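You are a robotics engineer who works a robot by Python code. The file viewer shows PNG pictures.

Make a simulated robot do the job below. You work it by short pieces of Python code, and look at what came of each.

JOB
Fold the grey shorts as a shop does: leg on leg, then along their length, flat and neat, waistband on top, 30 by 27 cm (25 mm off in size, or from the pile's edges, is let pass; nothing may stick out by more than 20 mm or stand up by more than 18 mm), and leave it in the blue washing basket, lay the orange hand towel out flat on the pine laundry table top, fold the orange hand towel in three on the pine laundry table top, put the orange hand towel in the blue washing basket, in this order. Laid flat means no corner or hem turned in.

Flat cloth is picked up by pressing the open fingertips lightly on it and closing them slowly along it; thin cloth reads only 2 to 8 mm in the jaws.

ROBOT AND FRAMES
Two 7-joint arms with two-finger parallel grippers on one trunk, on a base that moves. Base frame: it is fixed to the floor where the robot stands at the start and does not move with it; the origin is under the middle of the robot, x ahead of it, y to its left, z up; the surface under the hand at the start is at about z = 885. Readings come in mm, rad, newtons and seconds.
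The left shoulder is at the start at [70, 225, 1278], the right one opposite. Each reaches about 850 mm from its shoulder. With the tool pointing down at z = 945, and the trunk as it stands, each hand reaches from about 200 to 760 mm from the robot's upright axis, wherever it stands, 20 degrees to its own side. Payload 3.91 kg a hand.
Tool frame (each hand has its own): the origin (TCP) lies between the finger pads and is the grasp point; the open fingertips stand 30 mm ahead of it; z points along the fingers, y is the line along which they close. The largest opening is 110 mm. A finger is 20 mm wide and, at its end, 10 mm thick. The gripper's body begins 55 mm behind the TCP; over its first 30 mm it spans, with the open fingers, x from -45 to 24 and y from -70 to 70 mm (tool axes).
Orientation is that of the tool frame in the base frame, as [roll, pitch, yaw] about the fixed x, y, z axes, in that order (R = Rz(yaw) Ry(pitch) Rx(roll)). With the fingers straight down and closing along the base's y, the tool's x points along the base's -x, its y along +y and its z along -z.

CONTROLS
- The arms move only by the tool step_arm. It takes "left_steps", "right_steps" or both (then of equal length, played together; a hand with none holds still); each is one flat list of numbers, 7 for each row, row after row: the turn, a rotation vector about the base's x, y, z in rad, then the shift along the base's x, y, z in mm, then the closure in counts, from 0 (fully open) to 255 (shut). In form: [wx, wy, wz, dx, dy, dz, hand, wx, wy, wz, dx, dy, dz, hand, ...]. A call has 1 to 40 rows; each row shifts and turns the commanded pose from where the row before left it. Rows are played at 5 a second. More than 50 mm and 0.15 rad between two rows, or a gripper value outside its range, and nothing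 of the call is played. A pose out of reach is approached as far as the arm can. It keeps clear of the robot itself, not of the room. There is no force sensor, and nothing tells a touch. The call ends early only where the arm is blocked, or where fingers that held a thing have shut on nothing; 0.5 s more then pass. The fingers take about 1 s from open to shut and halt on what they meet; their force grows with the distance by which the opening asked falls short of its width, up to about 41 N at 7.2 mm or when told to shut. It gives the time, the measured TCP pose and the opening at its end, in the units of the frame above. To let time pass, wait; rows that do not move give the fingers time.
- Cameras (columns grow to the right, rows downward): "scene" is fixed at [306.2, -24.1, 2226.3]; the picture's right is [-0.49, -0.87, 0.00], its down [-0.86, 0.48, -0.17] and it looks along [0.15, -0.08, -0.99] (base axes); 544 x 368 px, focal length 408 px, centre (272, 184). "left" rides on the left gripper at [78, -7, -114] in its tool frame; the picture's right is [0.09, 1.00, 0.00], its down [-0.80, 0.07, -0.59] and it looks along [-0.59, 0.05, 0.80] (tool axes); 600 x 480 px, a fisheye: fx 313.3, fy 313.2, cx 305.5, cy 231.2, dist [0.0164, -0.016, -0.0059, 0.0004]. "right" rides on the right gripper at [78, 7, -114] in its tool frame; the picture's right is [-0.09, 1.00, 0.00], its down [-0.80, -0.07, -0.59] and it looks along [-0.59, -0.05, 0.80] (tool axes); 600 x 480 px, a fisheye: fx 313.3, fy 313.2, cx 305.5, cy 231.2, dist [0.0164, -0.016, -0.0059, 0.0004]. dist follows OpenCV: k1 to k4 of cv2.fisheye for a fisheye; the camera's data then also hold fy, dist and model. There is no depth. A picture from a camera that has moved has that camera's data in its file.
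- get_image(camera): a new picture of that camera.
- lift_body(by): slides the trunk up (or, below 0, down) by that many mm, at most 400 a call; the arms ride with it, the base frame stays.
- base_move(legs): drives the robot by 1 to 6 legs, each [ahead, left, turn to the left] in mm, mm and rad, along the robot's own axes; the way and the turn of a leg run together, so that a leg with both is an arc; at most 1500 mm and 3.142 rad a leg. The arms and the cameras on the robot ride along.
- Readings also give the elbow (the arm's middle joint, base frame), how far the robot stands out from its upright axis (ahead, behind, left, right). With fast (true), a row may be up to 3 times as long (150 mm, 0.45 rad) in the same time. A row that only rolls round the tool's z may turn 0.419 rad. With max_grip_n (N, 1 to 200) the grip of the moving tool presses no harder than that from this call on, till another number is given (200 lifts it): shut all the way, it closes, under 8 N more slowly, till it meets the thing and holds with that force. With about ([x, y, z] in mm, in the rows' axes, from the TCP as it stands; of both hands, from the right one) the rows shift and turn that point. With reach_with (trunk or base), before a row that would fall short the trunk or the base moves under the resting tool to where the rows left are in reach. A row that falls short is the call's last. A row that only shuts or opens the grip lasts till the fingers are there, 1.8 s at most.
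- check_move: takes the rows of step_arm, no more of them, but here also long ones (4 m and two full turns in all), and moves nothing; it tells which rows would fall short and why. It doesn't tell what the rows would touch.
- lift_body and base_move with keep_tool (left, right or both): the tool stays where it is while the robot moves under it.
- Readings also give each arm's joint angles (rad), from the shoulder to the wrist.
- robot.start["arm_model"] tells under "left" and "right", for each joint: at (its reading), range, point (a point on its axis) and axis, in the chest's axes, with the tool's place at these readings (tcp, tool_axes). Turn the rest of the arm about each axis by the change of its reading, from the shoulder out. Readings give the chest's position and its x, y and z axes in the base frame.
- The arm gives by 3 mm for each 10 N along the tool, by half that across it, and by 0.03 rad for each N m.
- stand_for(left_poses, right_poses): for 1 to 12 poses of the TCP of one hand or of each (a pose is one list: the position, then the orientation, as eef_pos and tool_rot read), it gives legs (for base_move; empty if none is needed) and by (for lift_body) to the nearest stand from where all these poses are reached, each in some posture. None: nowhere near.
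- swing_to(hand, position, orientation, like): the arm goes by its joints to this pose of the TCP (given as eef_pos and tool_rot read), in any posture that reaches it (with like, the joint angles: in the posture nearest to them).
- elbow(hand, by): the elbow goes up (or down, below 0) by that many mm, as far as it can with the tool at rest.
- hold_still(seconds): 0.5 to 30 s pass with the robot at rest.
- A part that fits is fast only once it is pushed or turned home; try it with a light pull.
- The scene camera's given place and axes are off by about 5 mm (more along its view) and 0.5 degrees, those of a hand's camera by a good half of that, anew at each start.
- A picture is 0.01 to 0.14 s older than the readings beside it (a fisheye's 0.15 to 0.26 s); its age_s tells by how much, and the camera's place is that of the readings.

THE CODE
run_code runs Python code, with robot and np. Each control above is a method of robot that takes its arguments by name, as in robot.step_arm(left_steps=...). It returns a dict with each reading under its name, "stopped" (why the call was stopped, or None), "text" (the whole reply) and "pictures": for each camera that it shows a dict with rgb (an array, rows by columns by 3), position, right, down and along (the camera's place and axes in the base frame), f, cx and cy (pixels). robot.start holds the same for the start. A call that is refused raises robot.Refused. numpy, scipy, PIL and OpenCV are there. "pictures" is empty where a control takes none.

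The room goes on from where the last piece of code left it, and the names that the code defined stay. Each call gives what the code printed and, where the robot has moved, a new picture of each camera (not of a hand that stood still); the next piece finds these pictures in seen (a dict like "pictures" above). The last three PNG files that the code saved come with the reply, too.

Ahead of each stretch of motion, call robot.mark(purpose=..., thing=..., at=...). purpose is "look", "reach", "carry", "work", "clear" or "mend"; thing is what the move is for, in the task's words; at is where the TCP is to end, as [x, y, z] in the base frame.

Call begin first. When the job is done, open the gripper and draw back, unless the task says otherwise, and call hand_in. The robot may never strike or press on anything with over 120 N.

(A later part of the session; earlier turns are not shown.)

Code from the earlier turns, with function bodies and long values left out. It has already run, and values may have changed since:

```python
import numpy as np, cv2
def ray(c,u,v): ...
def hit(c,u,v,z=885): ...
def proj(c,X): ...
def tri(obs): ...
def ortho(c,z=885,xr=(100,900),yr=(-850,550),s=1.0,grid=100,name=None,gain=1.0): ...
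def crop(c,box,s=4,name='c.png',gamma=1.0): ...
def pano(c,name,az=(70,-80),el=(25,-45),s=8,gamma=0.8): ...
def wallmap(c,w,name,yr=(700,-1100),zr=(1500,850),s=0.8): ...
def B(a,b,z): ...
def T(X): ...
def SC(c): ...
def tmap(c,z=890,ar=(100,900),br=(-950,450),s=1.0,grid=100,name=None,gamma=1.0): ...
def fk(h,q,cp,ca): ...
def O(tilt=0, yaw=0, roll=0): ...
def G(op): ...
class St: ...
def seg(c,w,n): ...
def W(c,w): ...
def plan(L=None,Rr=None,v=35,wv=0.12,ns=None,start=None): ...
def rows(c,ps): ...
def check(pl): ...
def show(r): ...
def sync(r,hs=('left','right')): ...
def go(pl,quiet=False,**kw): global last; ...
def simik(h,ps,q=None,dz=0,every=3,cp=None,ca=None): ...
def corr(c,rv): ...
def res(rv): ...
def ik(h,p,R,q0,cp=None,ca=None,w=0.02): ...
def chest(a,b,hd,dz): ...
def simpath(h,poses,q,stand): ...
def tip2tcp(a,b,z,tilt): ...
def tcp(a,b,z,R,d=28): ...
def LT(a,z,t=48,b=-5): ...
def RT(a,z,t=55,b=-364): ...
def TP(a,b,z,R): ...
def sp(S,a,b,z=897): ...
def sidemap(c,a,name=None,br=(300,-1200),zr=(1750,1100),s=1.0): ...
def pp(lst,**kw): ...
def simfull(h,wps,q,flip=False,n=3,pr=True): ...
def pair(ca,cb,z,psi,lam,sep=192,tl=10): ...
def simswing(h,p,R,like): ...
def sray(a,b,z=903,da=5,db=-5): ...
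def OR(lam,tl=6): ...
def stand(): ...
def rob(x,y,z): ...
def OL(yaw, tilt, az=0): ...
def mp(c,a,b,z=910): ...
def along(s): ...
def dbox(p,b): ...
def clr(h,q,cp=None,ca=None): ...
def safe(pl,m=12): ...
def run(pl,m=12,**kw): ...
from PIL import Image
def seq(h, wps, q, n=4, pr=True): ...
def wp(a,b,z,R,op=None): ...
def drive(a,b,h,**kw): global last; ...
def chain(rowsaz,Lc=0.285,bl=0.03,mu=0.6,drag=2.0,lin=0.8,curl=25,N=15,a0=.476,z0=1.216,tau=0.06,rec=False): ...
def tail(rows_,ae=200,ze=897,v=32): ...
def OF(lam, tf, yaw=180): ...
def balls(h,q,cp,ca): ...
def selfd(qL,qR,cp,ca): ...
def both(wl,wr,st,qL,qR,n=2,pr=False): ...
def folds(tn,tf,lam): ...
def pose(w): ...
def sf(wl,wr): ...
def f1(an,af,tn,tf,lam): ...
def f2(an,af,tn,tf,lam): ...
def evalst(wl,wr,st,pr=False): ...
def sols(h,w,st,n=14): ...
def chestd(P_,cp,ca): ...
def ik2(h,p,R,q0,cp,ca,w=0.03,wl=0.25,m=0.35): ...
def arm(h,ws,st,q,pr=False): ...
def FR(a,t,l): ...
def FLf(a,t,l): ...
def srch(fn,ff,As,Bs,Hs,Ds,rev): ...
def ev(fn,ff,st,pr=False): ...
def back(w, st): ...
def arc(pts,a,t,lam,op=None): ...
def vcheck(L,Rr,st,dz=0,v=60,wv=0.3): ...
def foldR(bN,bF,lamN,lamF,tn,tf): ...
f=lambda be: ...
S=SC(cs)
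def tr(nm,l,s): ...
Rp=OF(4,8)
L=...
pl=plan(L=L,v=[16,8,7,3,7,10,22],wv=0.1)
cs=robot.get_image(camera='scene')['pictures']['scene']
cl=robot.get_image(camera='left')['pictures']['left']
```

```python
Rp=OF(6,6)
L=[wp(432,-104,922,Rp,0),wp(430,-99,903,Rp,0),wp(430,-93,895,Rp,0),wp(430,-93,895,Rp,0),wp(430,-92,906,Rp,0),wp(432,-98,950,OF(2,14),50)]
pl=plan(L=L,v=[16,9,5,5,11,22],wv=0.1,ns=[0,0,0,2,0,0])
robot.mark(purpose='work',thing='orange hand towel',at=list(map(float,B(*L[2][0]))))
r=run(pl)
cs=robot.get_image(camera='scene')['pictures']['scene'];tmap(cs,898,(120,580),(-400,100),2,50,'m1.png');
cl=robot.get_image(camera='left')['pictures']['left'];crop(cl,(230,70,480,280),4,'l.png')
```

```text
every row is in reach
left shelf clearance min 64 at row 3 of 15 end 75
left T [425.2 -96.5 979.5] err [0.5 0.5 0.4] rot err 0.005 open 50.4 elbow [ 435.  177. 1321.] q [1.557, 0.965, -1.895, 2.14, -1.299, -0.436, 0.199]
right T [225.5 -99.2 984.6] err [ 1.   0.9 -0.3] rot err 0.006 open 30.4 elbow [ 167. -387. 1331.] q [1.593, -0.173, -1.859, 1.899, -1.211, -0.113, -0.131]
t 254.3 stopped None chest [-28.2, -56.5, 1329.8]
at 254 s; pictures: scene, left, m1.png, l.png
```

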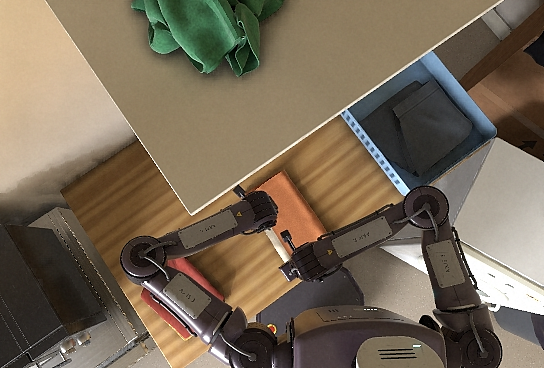

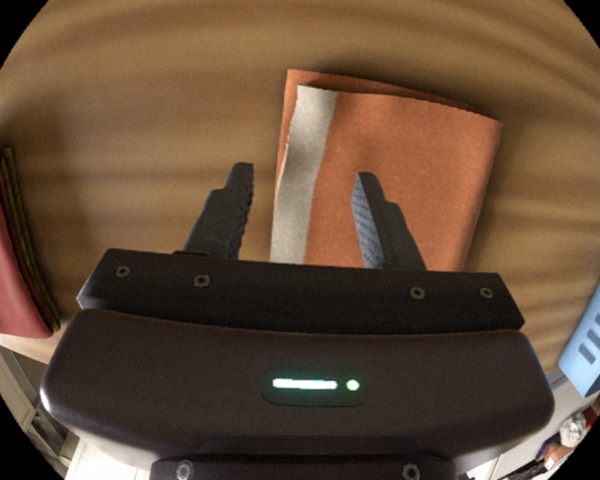

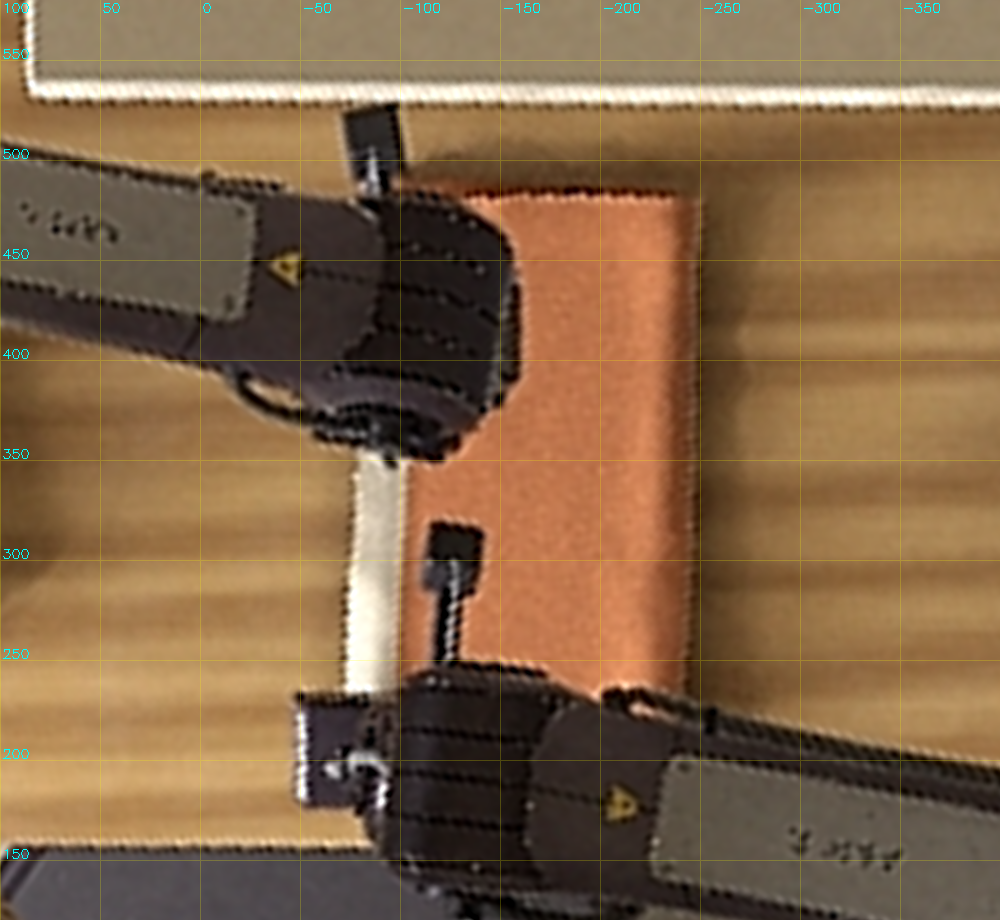

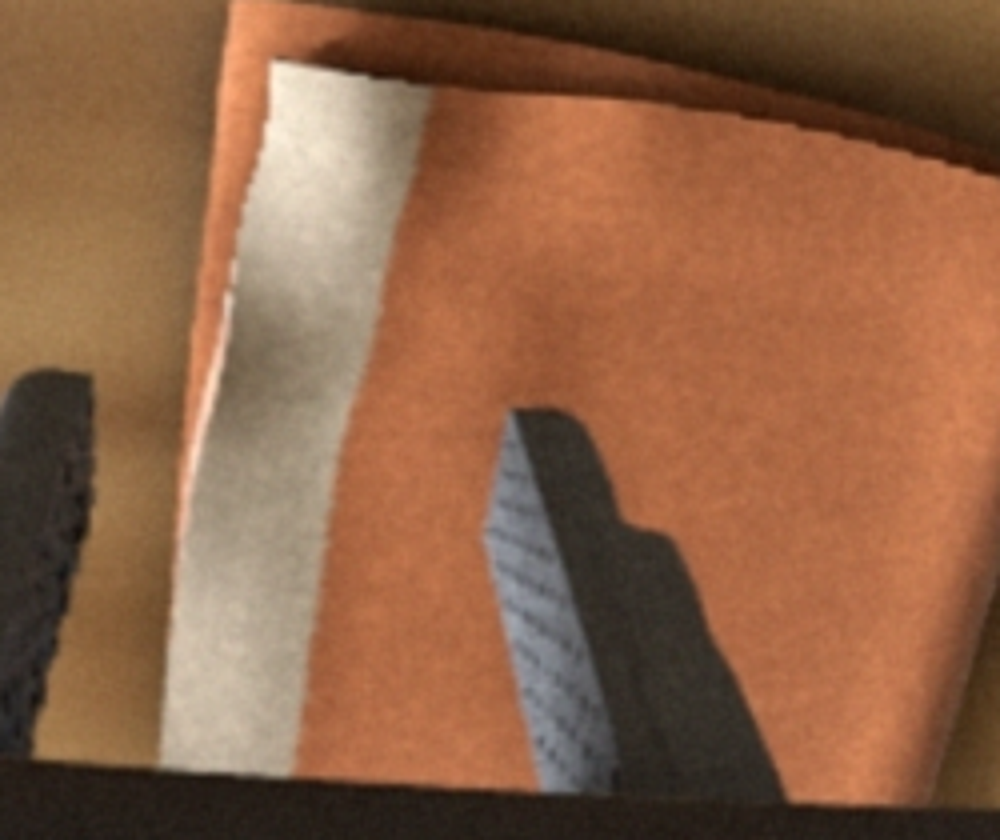

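```python
cr=robot.get_image(camera='right')['pictures']['right'];crop(cr,(250,100,540,240),4,'r.png')
tmap(cs,912,(140,560),(-900,-480),2.4,50,'m1.png',0.6)
for z in (890,900,910): print(z,[T(hit(cr,u,v,z)).round()[:2].tolist() for u,v in[(497,200),(490,203),(503,170),(279,193),(316,192),(440,193),(519,50),(271,50)]])
```

```text
890 [[181.0, -245.0], [178.0, -239.0], [208.0, -245.0], [192.0, -68.0], [192.0, -96.0], [188.0, -193.0], [302.0, -248.0], [298.0, -75.0]]
900 [[186.0, -239.0], [184.0, -233.0], [212.0, -239.0], [197.0, -70.0], [197.0, -97.0], [193.0, -189.0], [302.0, -242.0], [298.0, -77.0]]
910 [[192.0, -233.0], [190.0, -227.0], [216.0, -233.0], [202.0, -72.0], [202.0, -98.0], [198.0, -185.0], [302.0, -235.0], [298.0, -79.0]]
at 254 s; pictures: r.png, m1.png
```

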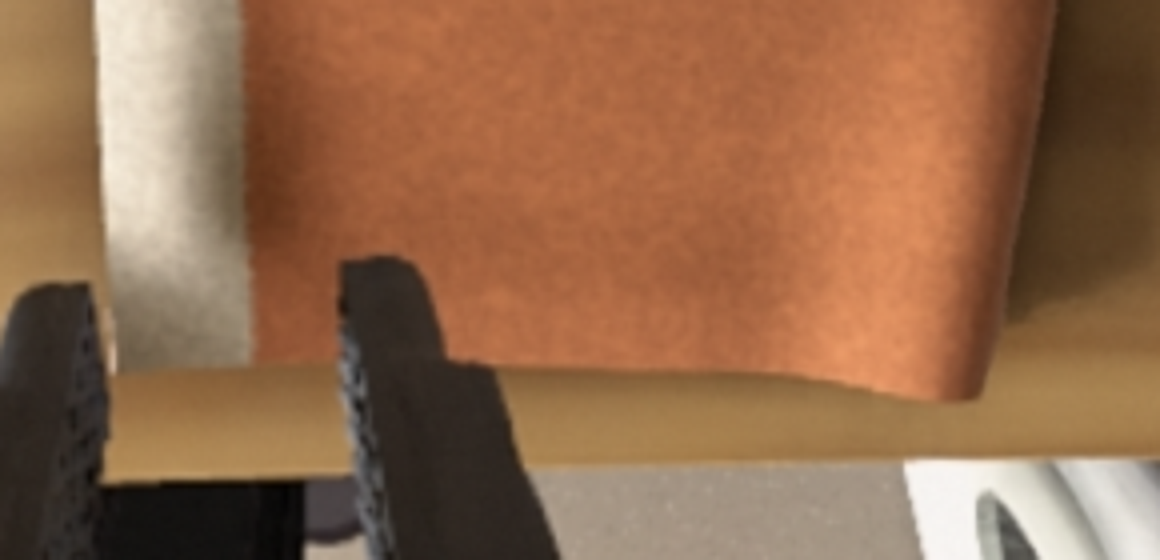

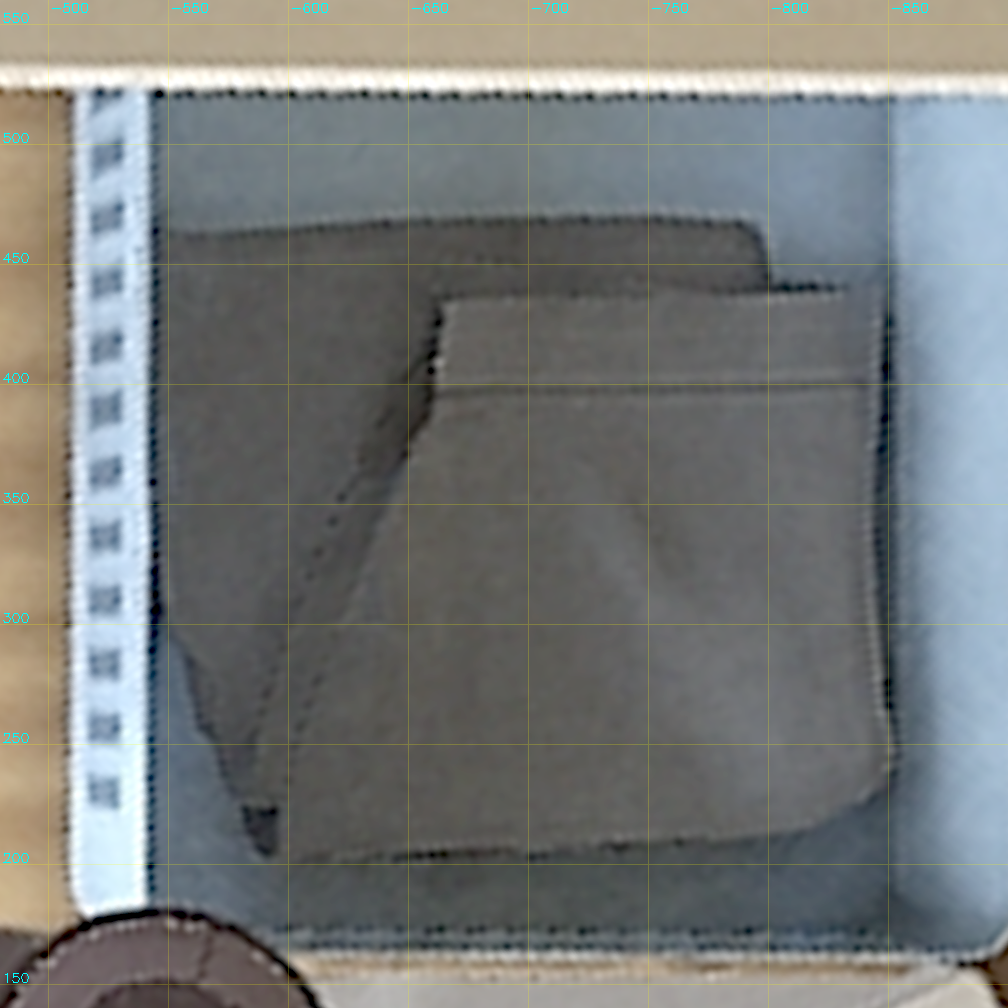

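```python
gN,gF=238,432
print('pinch')
for dz in(0,50,80):
  for aa,lam in((238,7),(228,7),(228,4)):
    print(dz,aa,lam,vcheck([wp(gF,-97,893,OF(7,15))],[wp(aa,-100,930,OF(3,3)),wp(aa,-86,891,OF(lam,3))],stand(),dz))
def stroke(a,t,l0,l1,b0=-800,b1=-660): return [wp(a,-560,1135,OF(l0*.6,t)),wp(a,b0,1120,OF(l0,t)),wp(a,b0,1068,OF(l0,t)),wp(a,(b0+b1)/2,995,OF((l0+l1)/2,t)),wp(a,b1,925,OF(l1,t))]
for st in[(-22,-259,-41),(10,-259,-41),(10,-259,-50)]:
  for dz in(0,50):
    print(st,dz,vcheck(stroke(gF+8,22,35,30),stroke(gN+8,5,25,25),st,dz,v=100))
```

```text
pinch
0 238 7 (1, 'every row is in reach')
0 228 7 (1, 'every row is in reach')
0 228 4 (1, 'every row is in reach')
50 238 7 (2, 'every row is in reach')
50 228 7 (2, 'every row is in reach')
50 228 4 (2, 'every row is in reach')
80 238 7 (3, 'every row is in reach')
80 228 7 (3, 'every row is in reach')
80 228 4 (3, 'every row is in reach')
(-22, -259, -41) 0 (10, 'left hand would fall short: row 3, 4 (row 3: the arm would meet the other arm; short by 16.0 mm and 0.017 rad; another posture of the arm reaches the last pose; with reach_with the robot looks for a place from which the rows are in reach) | right hand would fall short: row 9, 10 (row 9: the arm would meet the other arm; short by 3')
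(-22, -259, -41) 50 (10, 'left hand would fall short: row 3, 4 (row 3: the arm would meet the other arm; short by 13.0 mm and 0.017 rad; another posture of the arm reaches the last pose; with reach_with the robot looks for a place from which the rows are in reach) | right hand would fall short: row 9, 10 (row 9: the arm would meet the other arm; short by 3')
(10, -259, -41) 0 (10, 'left hand would fall short: row 3, 4 (row 3: the arm would meet the other arm; short by 14.0 mm and 0.017 rad; another posture of the arm reaches the last pose; with reach_with the robot looks for a place from which the rows are in reach) | right hand would fall short: row 9, 10 (row 9: the arm would meet the other arm; short by 3')
(10, -259, -41) 50 (10, 'left hand would fall short: row 3, 4 (row 3: the arm would meet the other arm; short by 13.0 mm and 0.017 rad; another posture of the arm reaches the last pose; with reach_with the robot looks for a place from which the rows are in reach) | right hand would fall short: row 9, 10 (row 9: the arm would meet the other arm; short by 3')
(10, -259, -50) 0 (10, 'left hand would fall short: row 3, 4 (row 3: the arm would meet the other arm; short by 22.0 mm and 0.052 rad; another posture of the arm reaches the last pose; with reach_with the robot looks for a place from which the rows are in reach) | right hand would fall short: row 3, 9, 10 (row 3: the arm would meet the other arm; short b')
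(10, -259, -50) 50 (10, 'left hand would fall short: row 3, 4 (row 3: the arm would meet the other arm; short by 13.0 mm and 0.035 rad; another posture of the arm reaches the last pose; with reach_with the robot looks for a place from which the rows are in reach) | right hand would fall short: row 9, 10 (row 9: the arm would meet the other arm; short by 3')
at 254 s; pictures: scene
```

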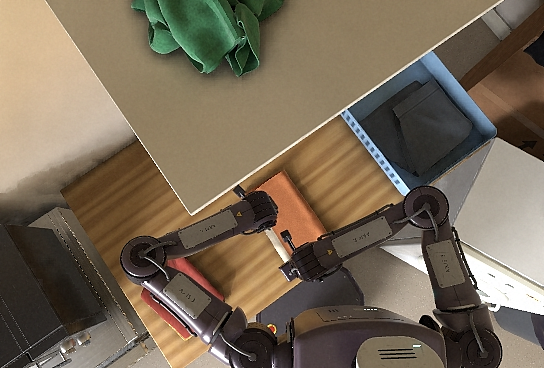

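```python
gN,gF=226,446
print('pinch')
for dz in(0,50,90):
  for lam in(7,4):
    print(dz,lam,vcheck([wp(gF,-97,920,OF(7,15)),wp(gF,-97,893,OF(7,15))],[wp(gN,-100,930,OF(3,3)),wp(gN,-86,891,OF(lam,3))],stand(),dz))
for st in[(-22,-259,-41),(10,-259,-41),(10,-259,-50)]:
  for dz in(0,60):
    for tF,tN in((15,8),):
      print(st,dz,vcheck(stroke(gF+8,tF,35,30),stroke(gN+8,tN,25,25),st,dz,v=100))
```

```text
pinch
0 7 (2, "right hand would fall short: row 2 (row 2: the arm would meet the robot's body; short by 27.0 mm and 0.035 rad; another posture of the arm reaches the last pose; with reach_with the robot looks for a place from which the rows are in reach)")
0 4 (2, 'every row is in reach')
50 7 (3, "right hand would fall short: row 3 (row 3: the arm would meet the robot's body; short by 32.0 mm and 0.052 rad; the last pose is in reach with the trunk moved by -50.0 mm; with reach_with the robot looks for a place from which the rows are in reach)")
50 4 (3, 'every row is in reach')
90 7 (4, "right hand would fall short: row 4 (row 4: the arm would meet the robot's body; short by 29.0 mm and 0.052 rad; another posture of the arm reaches the last pose; with reach_with the robot looks for a place from which the rows are in reach)")
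90 4 (4, "right hand would fall short: row 4 (row 4: the arm would meet the robot's body; short by 5.0 mm and 0.0 rad; another posture of the arm reaches the last pose; with reach_with the robot looks for a place from which the rows are in reach)")
(-22, -259, -41) 0 (10, 'every row is in reach')
(-22, -259, -41) 60 (10, 'every row is in reach')
(10, -259, -41) 0 (10, 'every row is in reach')
(10, -259, -41) 60 (10, 'every row is in reach')
(10, -259, -50) 0 (10, 'every row is in reach')
(10, -259, -50) 60 (10, 'every row is in reach')
at 254 s; pictures: scene
```

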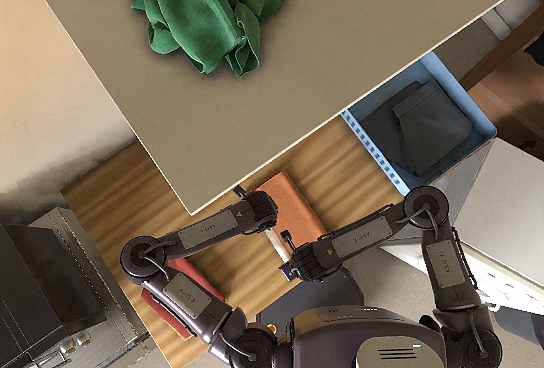

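```python
Rp=OF(0,0)
Rr=[wp(272,-222,935,Rp,0),wp(278,-234,912,Rp,0),wp(278,-234,894.5,Rp,0),wp(278,-234,894.5,Rp,0),wp(272,-234,920,Rp,0),wp(220,-231,924,Rp,0),wp(213,-231,910,Rp,0),wp(213,-231,894,Rp,0),wp(213,-231,894,Rp,0),wp(213,-229,920,Rp,0),wp(226,-104,950,OF(2,3),58)]
pl=plan(Rr=Rr,v=[32,20,9,9,25,28,14,8,8,25,32])
robot.mark(purpose='work',thing='orange hand towel',at=list(map(float,B(*Rr[7][0]))))
r=run(pl)
cr=robot.get_image(camera='right')['pictures']['right'];crop(cr,(230,60,540,240),4,'r.png')
cs=robot.get_image(camera='scene')['pictures']['scene'];tmap(cs,898,(120,580),(-400,100),2,50,'m1.png');
```

```text
every row is in reach
right shelf clearance min 210 at row 7 of 26 end 260
left T [425.5 -97.4 979.3] err [ 0.8 -0.4  0.2] rot err 0.003 open 50.4 elbow [ 436.  176. 1322.] q [1.553, 0.962, -1.895, 2.133, -1.297, -0.436, 0.195]
right T [ 224.5 -102.8  980.2] err [0.1 0.2 0.3] rot err 0.005 open 58.4 elbow [ 176. -364. 1330.] q [1.588, -0.255, -1.869, 1.85, -1.304, -0.126, -0.087]
t 260.0 stopped None chest [-28.4, -56.9, 1331.0]
at 260 s; pictures: scene, right, r.png, m1.png
```

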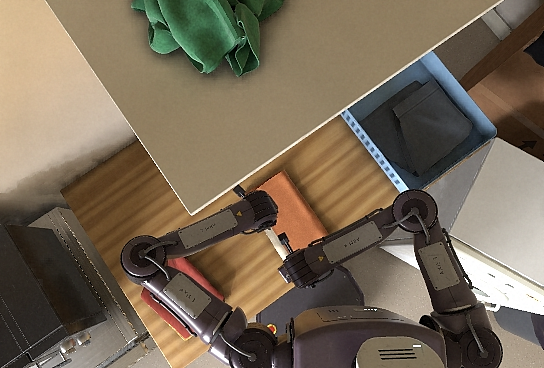

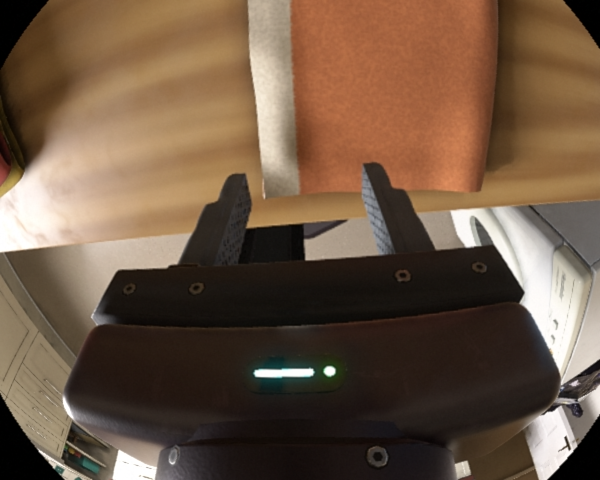

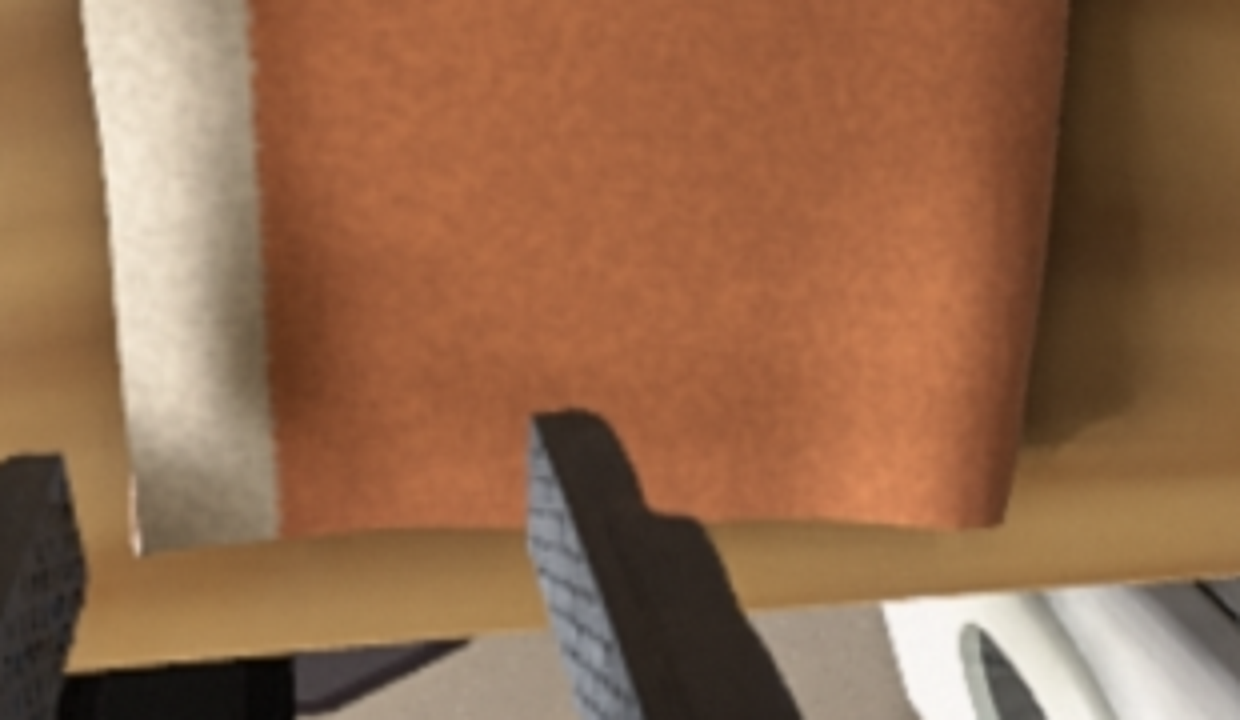

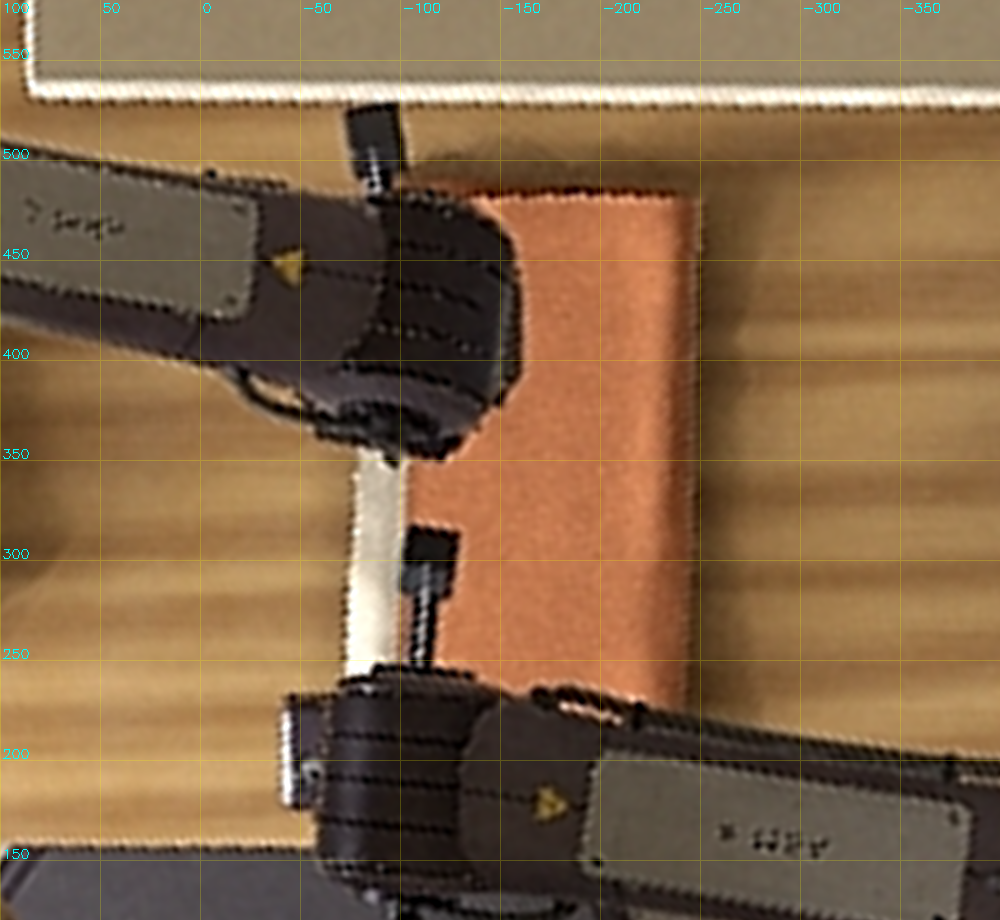

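```python
r=robot.hold_still(seconds=1.5);last=r
cl=robot.get_image(camera='left')['pictures']['left']
print([T(hit(cl,u,v,895)).round(1)[:2].tolist() for u,v in[(287,71),(282,130),(275,190),(271,255)]],[T(hit(cr,u,v,898)).round(1)[:2].tolist() for u,v in[(264,197),(259,150),(252,70)]])
L=[wp(gF,-101,915,OF(6,15),58),wp(gF,-101,892,OF(6,15),58)];Rr=[wp(gN,-90,914,OF(4,3),58),wp(gN,-89,889.5,OF(4,3),58)]
pl=plan(L=L,Rr=Rr,v=[20,8])
robot.mark(purpose='reach',thing='orange hand towel',at=list(map(float,pl['right'][-1]['p'])))
r=run(pl)
```

```text
[[497.8, -83.7], [457.8, -83.5], [415.6, -81.4], [364.6, -80.8]] [[197.4, -71.8], [232.8, -73.9], [286.2, -77.0]]
every row is in reach
left shelf clearance min 74 at row 1 of 6 end 76
right shelf clearance min 252 at row 2 of 6 end 257
left T [438.8 -97.7 921.8] err [0.5 0.3 1. ] rot err 0.005 open 57.6 elbow [ 431.  186. 1301.] q [1.449, 0.99, -1.988, 2.033, -1.016, -0.555, 0.005]
right T [225.1 -86.2 921.3] err [0.7 0.7 1.9] rot err 0.005 open 58.4 elbow [ 181. -331. 1288.] q [1.443, -0.361, -1.99, 1.677, -1.278, -0.222, -0.136]
t 263.2 stopped None chest [-29.3, -55.8, 1330.3]
at 263 s; pictures: scene, right, left
```

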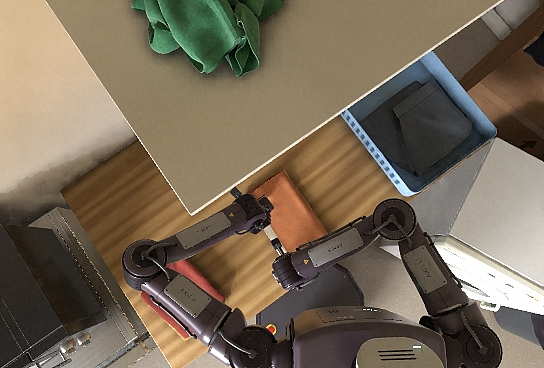

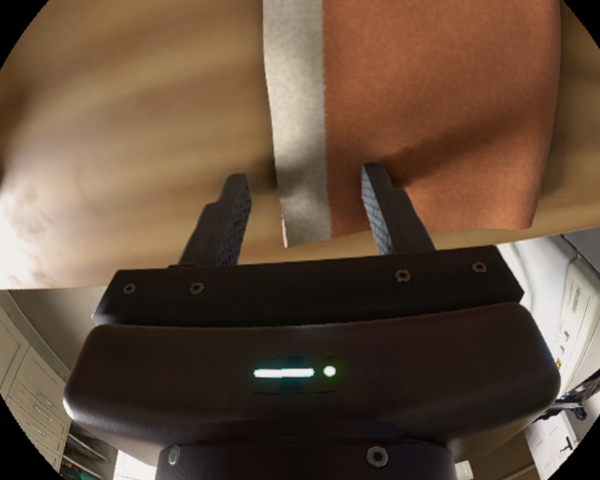

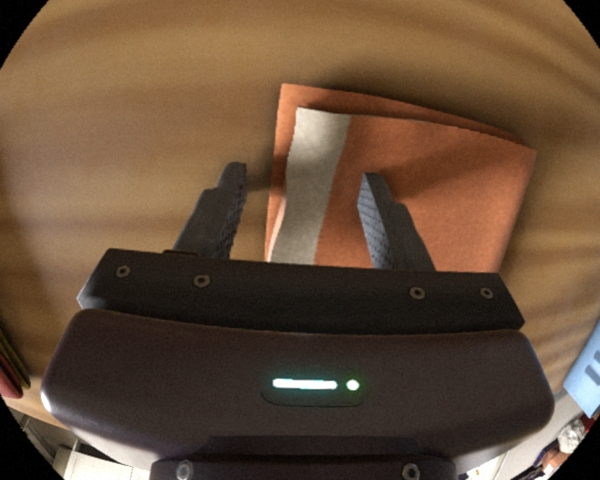

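```python
pl=plan(L=[wp(gF,-117,892.5,OF(6,15),0)],Rr=[wp(gN,-105,891,OF(4,3),0)],ns=[14])
r=go(pl)
c1=robot.get_image(camera='left')['pictures']['left'];c2=robot.get_image(camera='right')['pictures']['right']
Image.fromarray(np.hstack([c1['rgb'][40:280,200:540],c2['rgb'][40:280,200:540]])).resize((1360,480),Image.BICUBIC).save('l.png')
```

```text
left T [ 438.2 -112.2  925. ] err [0.  1.7 3.7] rot err 0.005 open 8.8 elbow [ 436.  170. 1299.] q [1.447, 0.934, -1.965, 2.007, -1.051, -0.545, 0.047]
right T [225.7 -99.5 924.6] err [1.3 3.4 3.7] rot err 0.007 open 11.2 elbow [ 178. -345. 1292.] q [1.461, -0.314, -1.986, 1.717, -1.271, -0.229, -0.147]
t 266.4 stopped None chest [-30.0, -55.3, 1330.2]
at 266 s; pictures: scene, right, left, l.png
```

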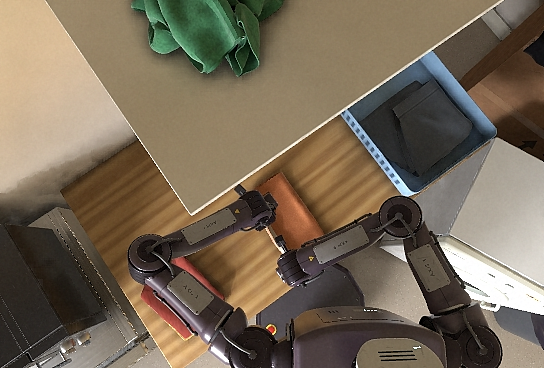

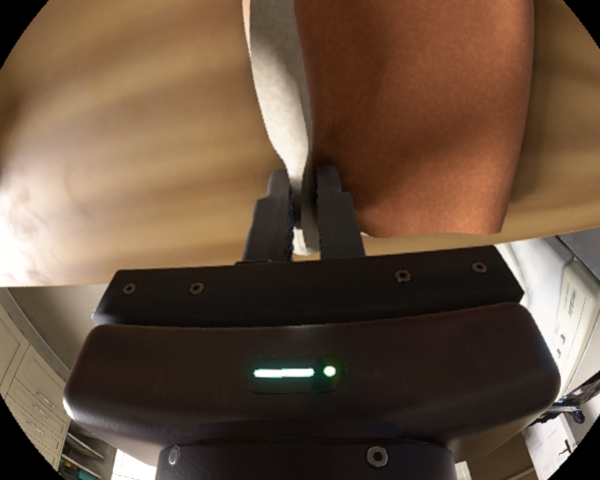

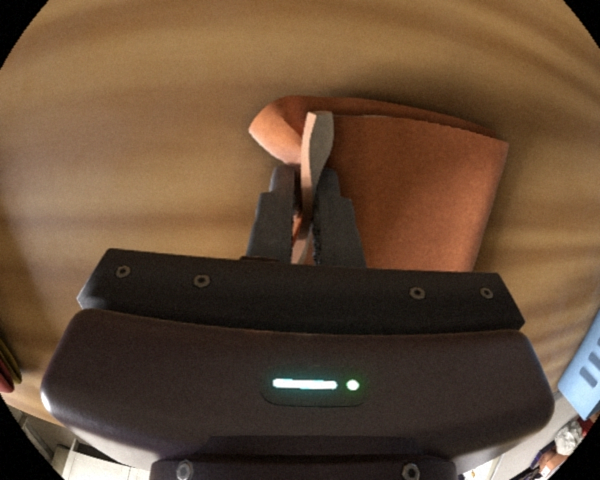

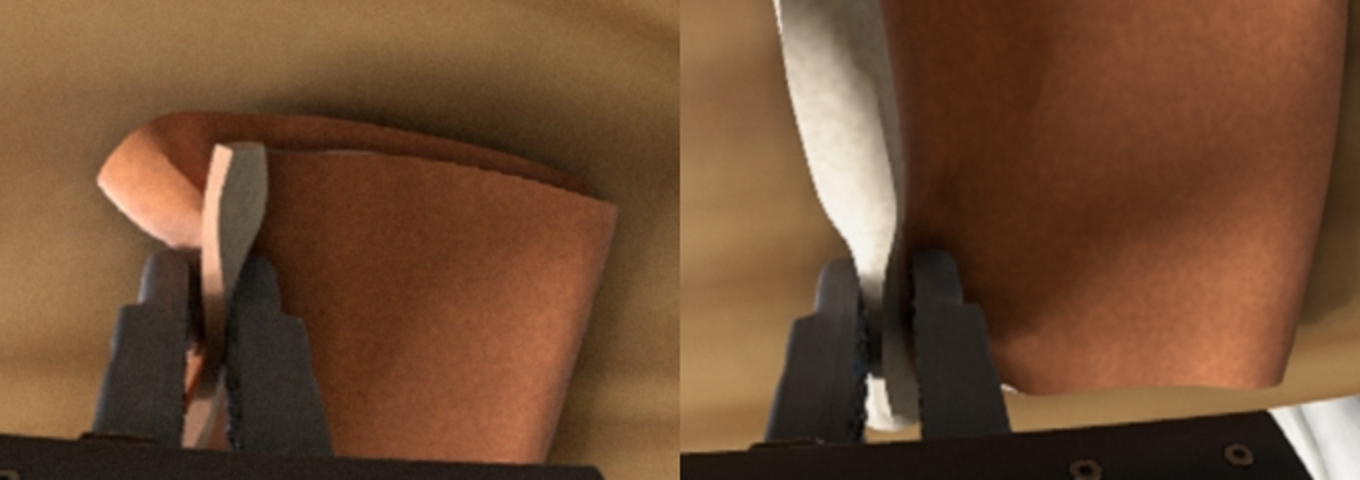

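```python
def cw(da,b,z,l,tF=15,tN=6): return wp(gF+da,b-10,z,OF(l,tF)),wp(gN+da,b,z,OF(l*.7,tN))
P=[cw(0,-108,912,6,15,3),cw(0,-125,955,6,15,4),cw(-5,-175,1030,8,16,6),cw(-12,-260,1140,12,18,9)]
pl=plan(L=[p[0] for p in P],Rr=[p[1] for p in P],v=[10,18,26,30])
robot.mark(purpose='carry',thing='orange hand towel',at=list(map(float,B(*wp(gN+8,-660,925,OF(25,8))[0]))))
r=run(pl,20)
```

```text
every row is in reach
left shelf clearance min 37 at row 13 of 15 end 43
right shelf clearance min 229 at row 12 of 15 end 236
left T [ 425.3 -262.3 1167.6] err [ 0.6  1.7 -0.3] rot err 0.006 open 8.0 elbow [ 408.   64. 1477.] q [2.173, 0.499, -1.97, 1.955, -1.243, 0.073, 0.499]
right T [ 210.7 -254.6 1169.2] err [ 1.4  1.1 -0.1] rot err 0.006 open 9.6 elbow [  30. -452. 1527.] q [2.323, 0.274, -1.772, 2.302, -1.21, 0.367, -0.168]
t 270.2 stopped None chest [-28.4, -57.7, 1328.9]
at 271 s; pictures: scene, right, left
```

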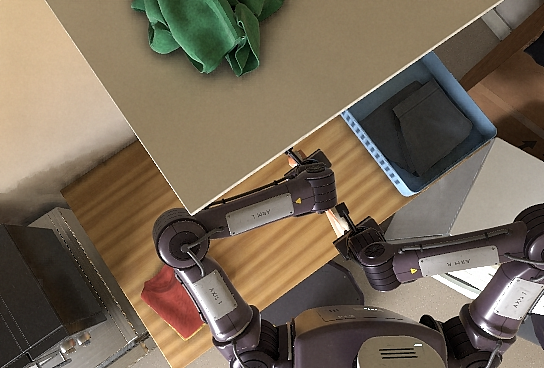

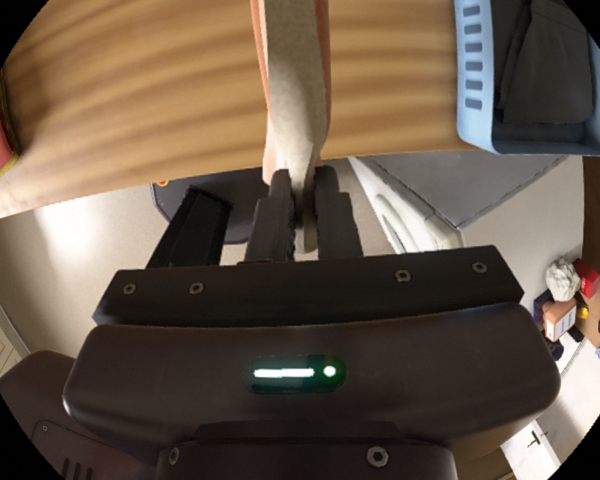

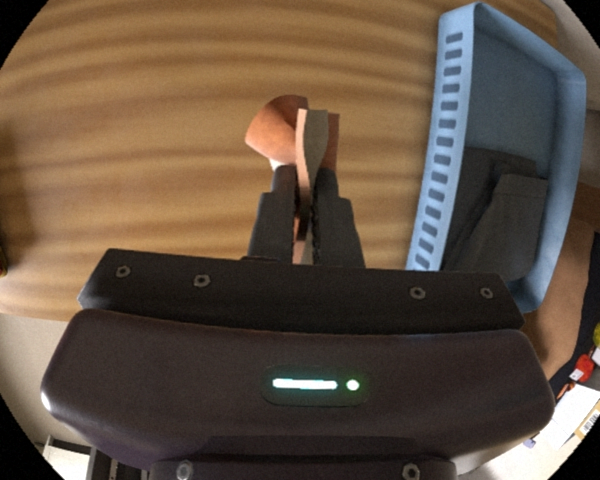

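```python
st=(-15,-252,-41);a0,b0,h0=stand();w=[]
for f in(.25,.5,.75,1):
    cp,ca=chest(a0+(st[0]-a0)*f,b0+(st[1]-b0)*f,h0+(st[2]-h0)*f,last['chest position'][2]-1277.4)
    w.append(min(clr(h,np.array(last[h+'_joint angles']),cp,ca) for h in('left','right')))
print(np.round(w))
if min(w)>25: r=drive(*st)
```

```text
[48. 46. 45. 43.]
left T [ 422.7 -518.8 1166.8] err [0. 0. 0.] rot err 0.0 open 7.2 elbow [ 443. -184. 1477.] q [2.176, 0.506, -1.967, 1.967, -1.244, 0.072, 0.506]
right T [ 210.2 -487.4 1168.1] err [0. 0. 0.] rot err 0.0 open 9.6 elbow [  12. -657. 1528.] q [2.327, 0.264, -1.763, 2.306, -1.213, 0.37, -0.152]
t 273.2 stopped None chest [19.4, -264.7, 1328.9]
stand [ -16.  -253.9  -41.5]
at 274 s; pictures: scene, right, left
```

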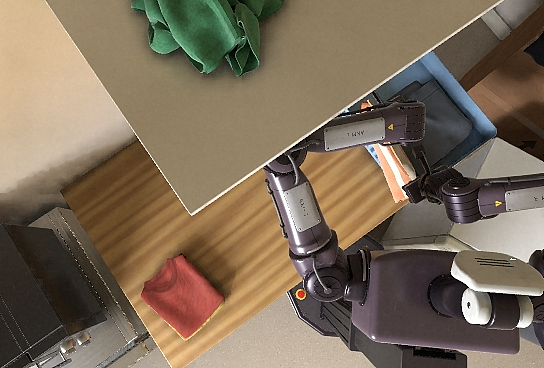

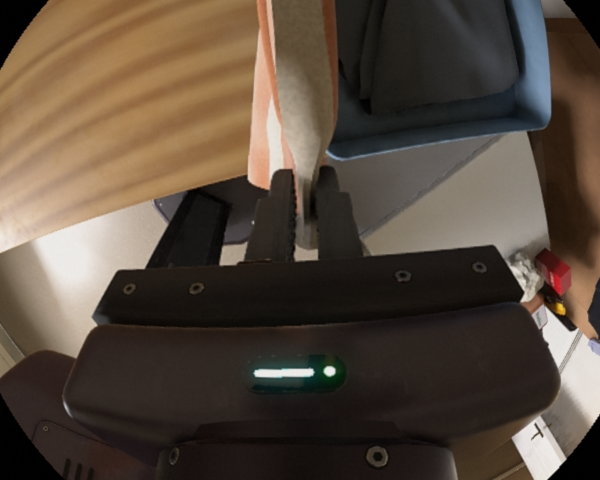

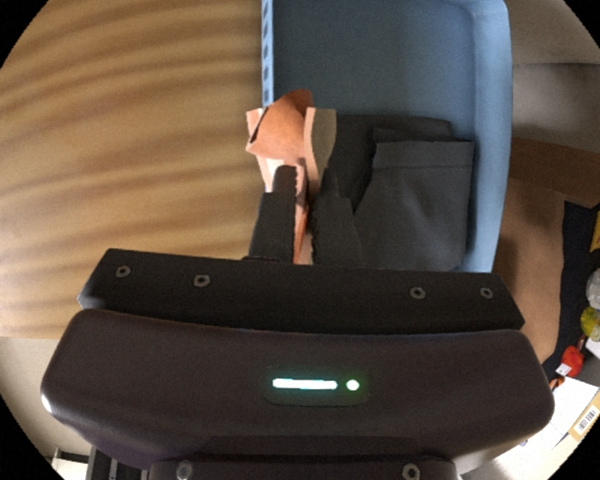

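```python
c1=robot.get_image(camera='left')['pictures']['left'];c2=robot.get_image(camera='right')['pictures']['right']
crop(c1,(220,70,380,270),5,'l.png');crop(c2,(220,0,380,270),4,'r.png')
cs=robot.get_image(camera='scene')['pictures']['scene'];crop(cs,(340,80,450,220),7,'s.png')
```

```text
at 278 s; pictures: l.png, r.png, s.png
```

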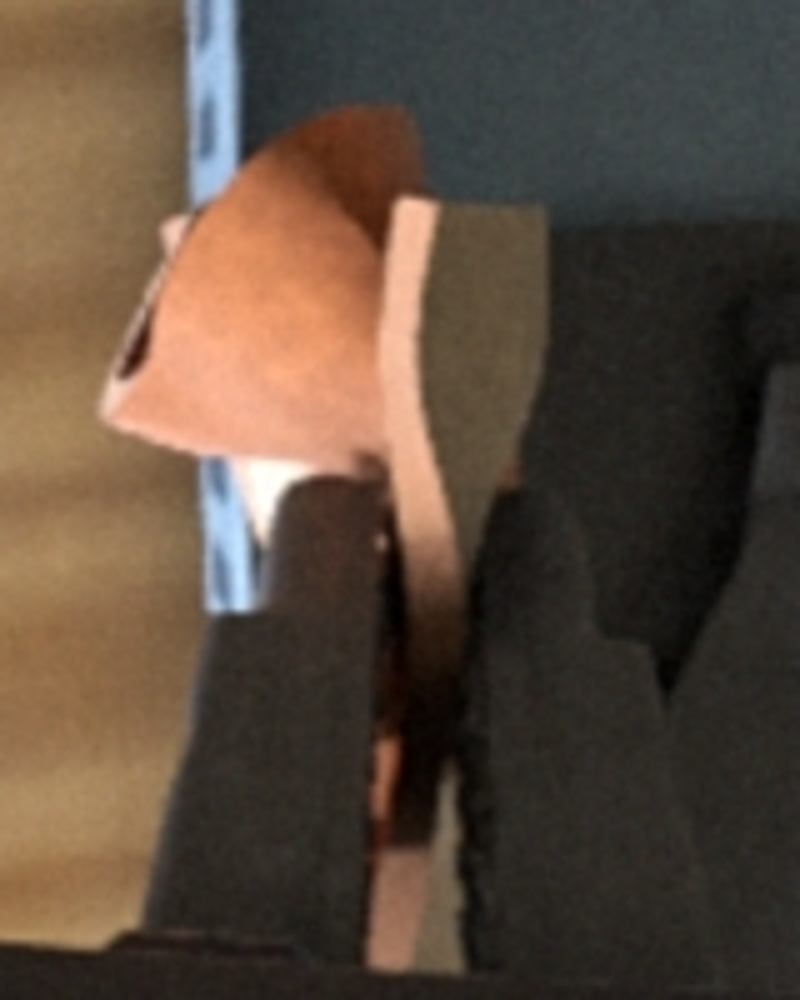

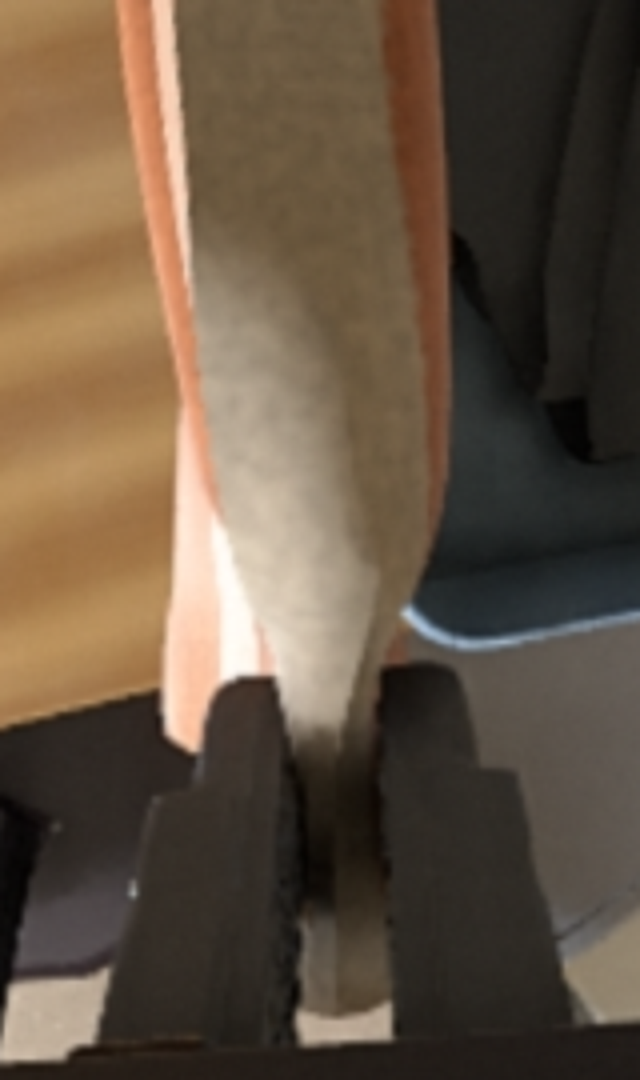

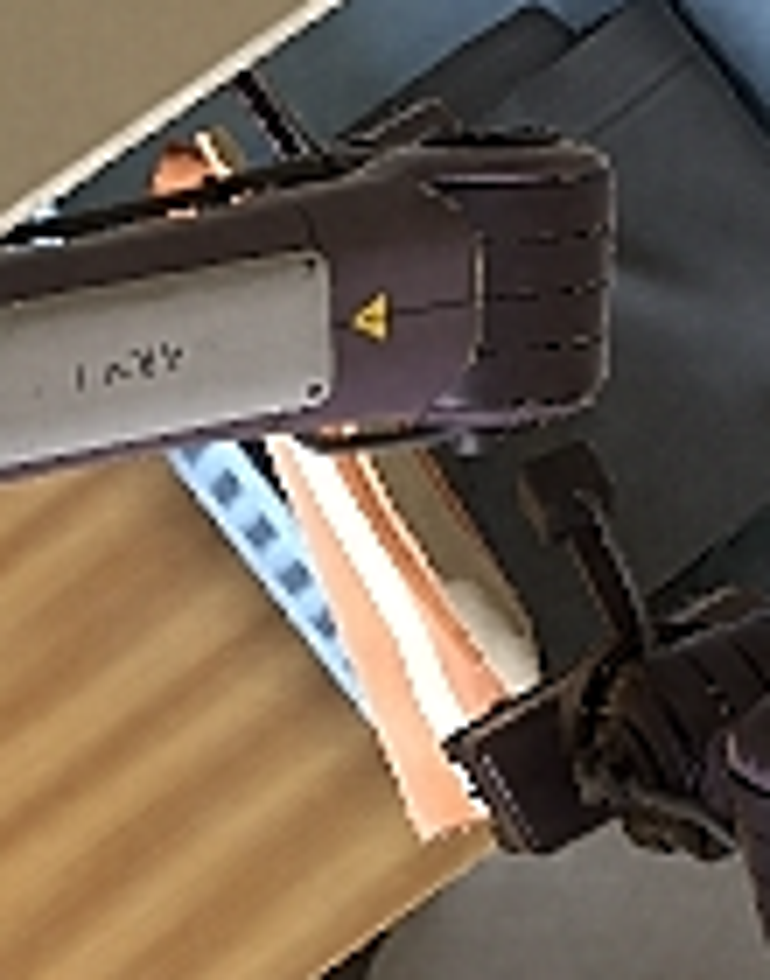

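```python
def bw(aR,b,z,lL,lR,tF=15,tN=6,db=-3): return wp(aR+219,b+db,z,OF(lL,tF)),wp(aR,b,z,OF(lR,tN))
P=[bw(222,-640,1132,24,15,18,9,-18),bw(234,-790,1095,35,24,16,8),bw(236,-818,1072,36,25,16,8),bw(236,-790,1046,35,25,15,7),bw(236,-750,1006,32,24),bw(236,-706,962,28,22),bw(236,-680,936,26,21)]
pl=plan(L=[p[0] for p in P],Rr=[p[1] for p in P],v=[32,32,18,22,24,24,16],wv=0.1);print(len(pl['left']))
robot.mark(purpose='carry',thing='orange hand towel',at=list(map(float,B(*bw(236,-672,924,26,21)[1][0]))))
r=run(pl,20)
cs=robot.get_image(camera='scene')['pictures']['scene'];tmap(cs,918,(140,560),(-900,-480),2.2,50,'m1.png',0.7);
```

```text
24
every row is in reach
left shelf clearance min 27 at row 8 of 24 end 49
right shelf clearance min 215 at row 10 of 24 end 263
left T [ 448.2 -664.8  963.1] err [1.  5.5 1.1] rot err 0.004 open 7.2 elbow [ 430. -306. 1340.] q [1.644, 0.152, -2.152, 1.325, -0.707, -0.218, 0.419]
right T [ 234.2 -662.8  964.8] err [1.3 6.5 0.9] rot err 0.006 open 9.6 elbow [  37. -725. 1381.] q [1.799, 0.374, -2.239, 1.925, -1.136, -0.337, -0.803]
t 283.8 stopped None chest [18.8, -256.9, 1328.9]
at 284 s; pictures: scene, right, left, m1.png
```

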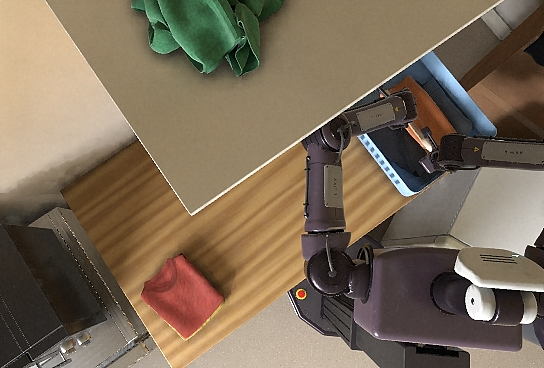

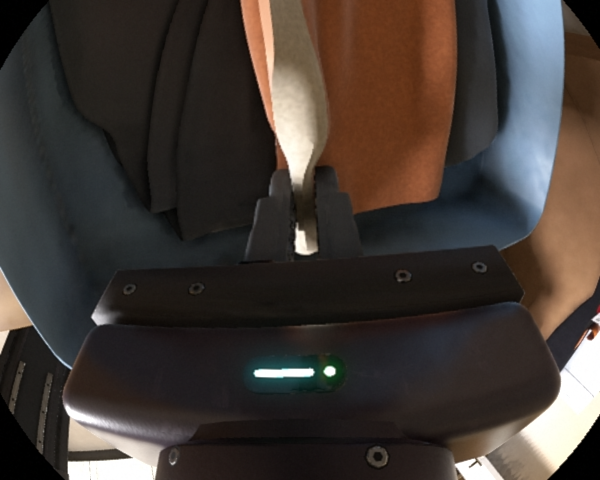

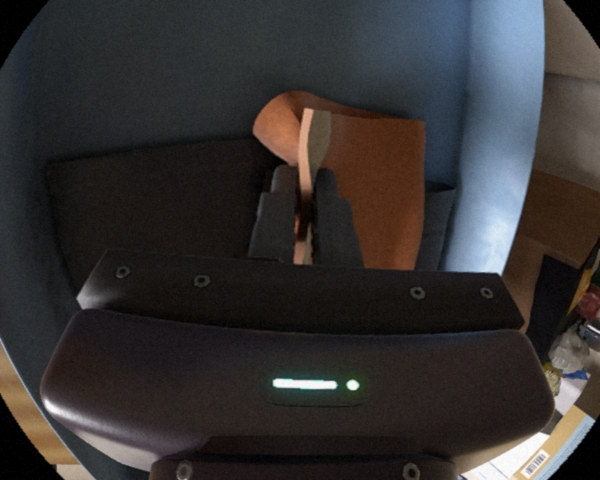

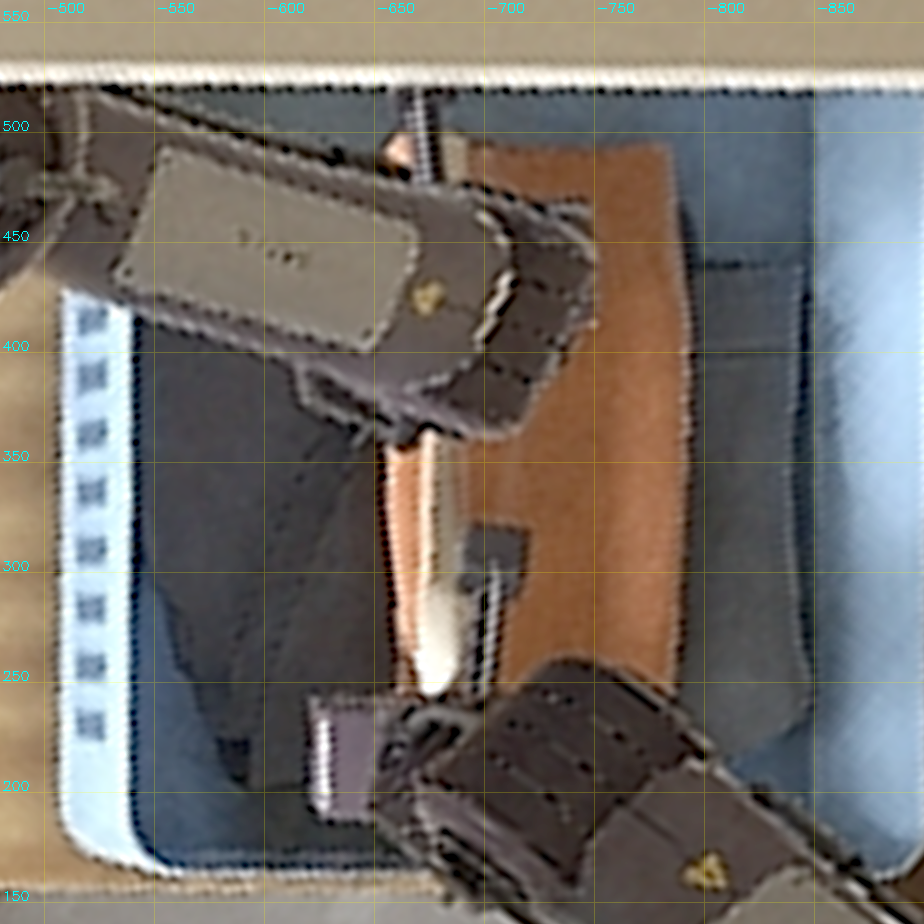

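```python
def bo(aR,b,zL,zR,lL,lR,op,tF=15,tN=6): return wp(aR+219,b-3,zL,OF(lL,tF),op),wp(aR,b,zR,OF(lR,tN),op)
P=[bo(236,-667,923,926,27,24,0),bo(236,-664,924,928,25,22,34),bo(236,-636,922,926,14,12,34),bo(234,-630,975,975,10,8,34)]
pl=plan(L=[p[0] for p in P],Rr=[p[1] for p in P],v=[9,9,9,20],wv=0.08,ns=[0,4,0,0])
robot.mark(purpose='clear',thing='orange hand towel',at=list(map(float,pl['right'][-1]['p'])))
r=run(pl,20)
cs=robot.get_image(camera='scene')['pictures']['scene'];tmap(cs,918,(140,560),(-900,-480),2.2,50,'m1.png',0.7);
```

```text
every row is in reach
left shelf clearance min 47 at row 3 of 13 end 84
right shelf clearance min 246 at row 13 of 13 end 246
left T [ 445.9 -622.7 1004.4] err [0.7 5.3 0.9] rot err 0.005 open 34.4 elbow [ 417. -317. 1379.] q [1.775, 0.099, -2.135, 1.332, -1.026, 0.007, 0.438]
right T [ 231.8 -620.3 1006.3] err [1.  5.6 1.8] rot err 0.006 open 33.6 elbow [   2. -738. 1397.] q [1.864, 0.497, -2.112, 2.026, -1.127, -0.117, -0.829]
t 287.1 stopped None chest [18.4, -257.1, 1328.2]
at 287 s; pictures: scene, right, left, m1.png
```

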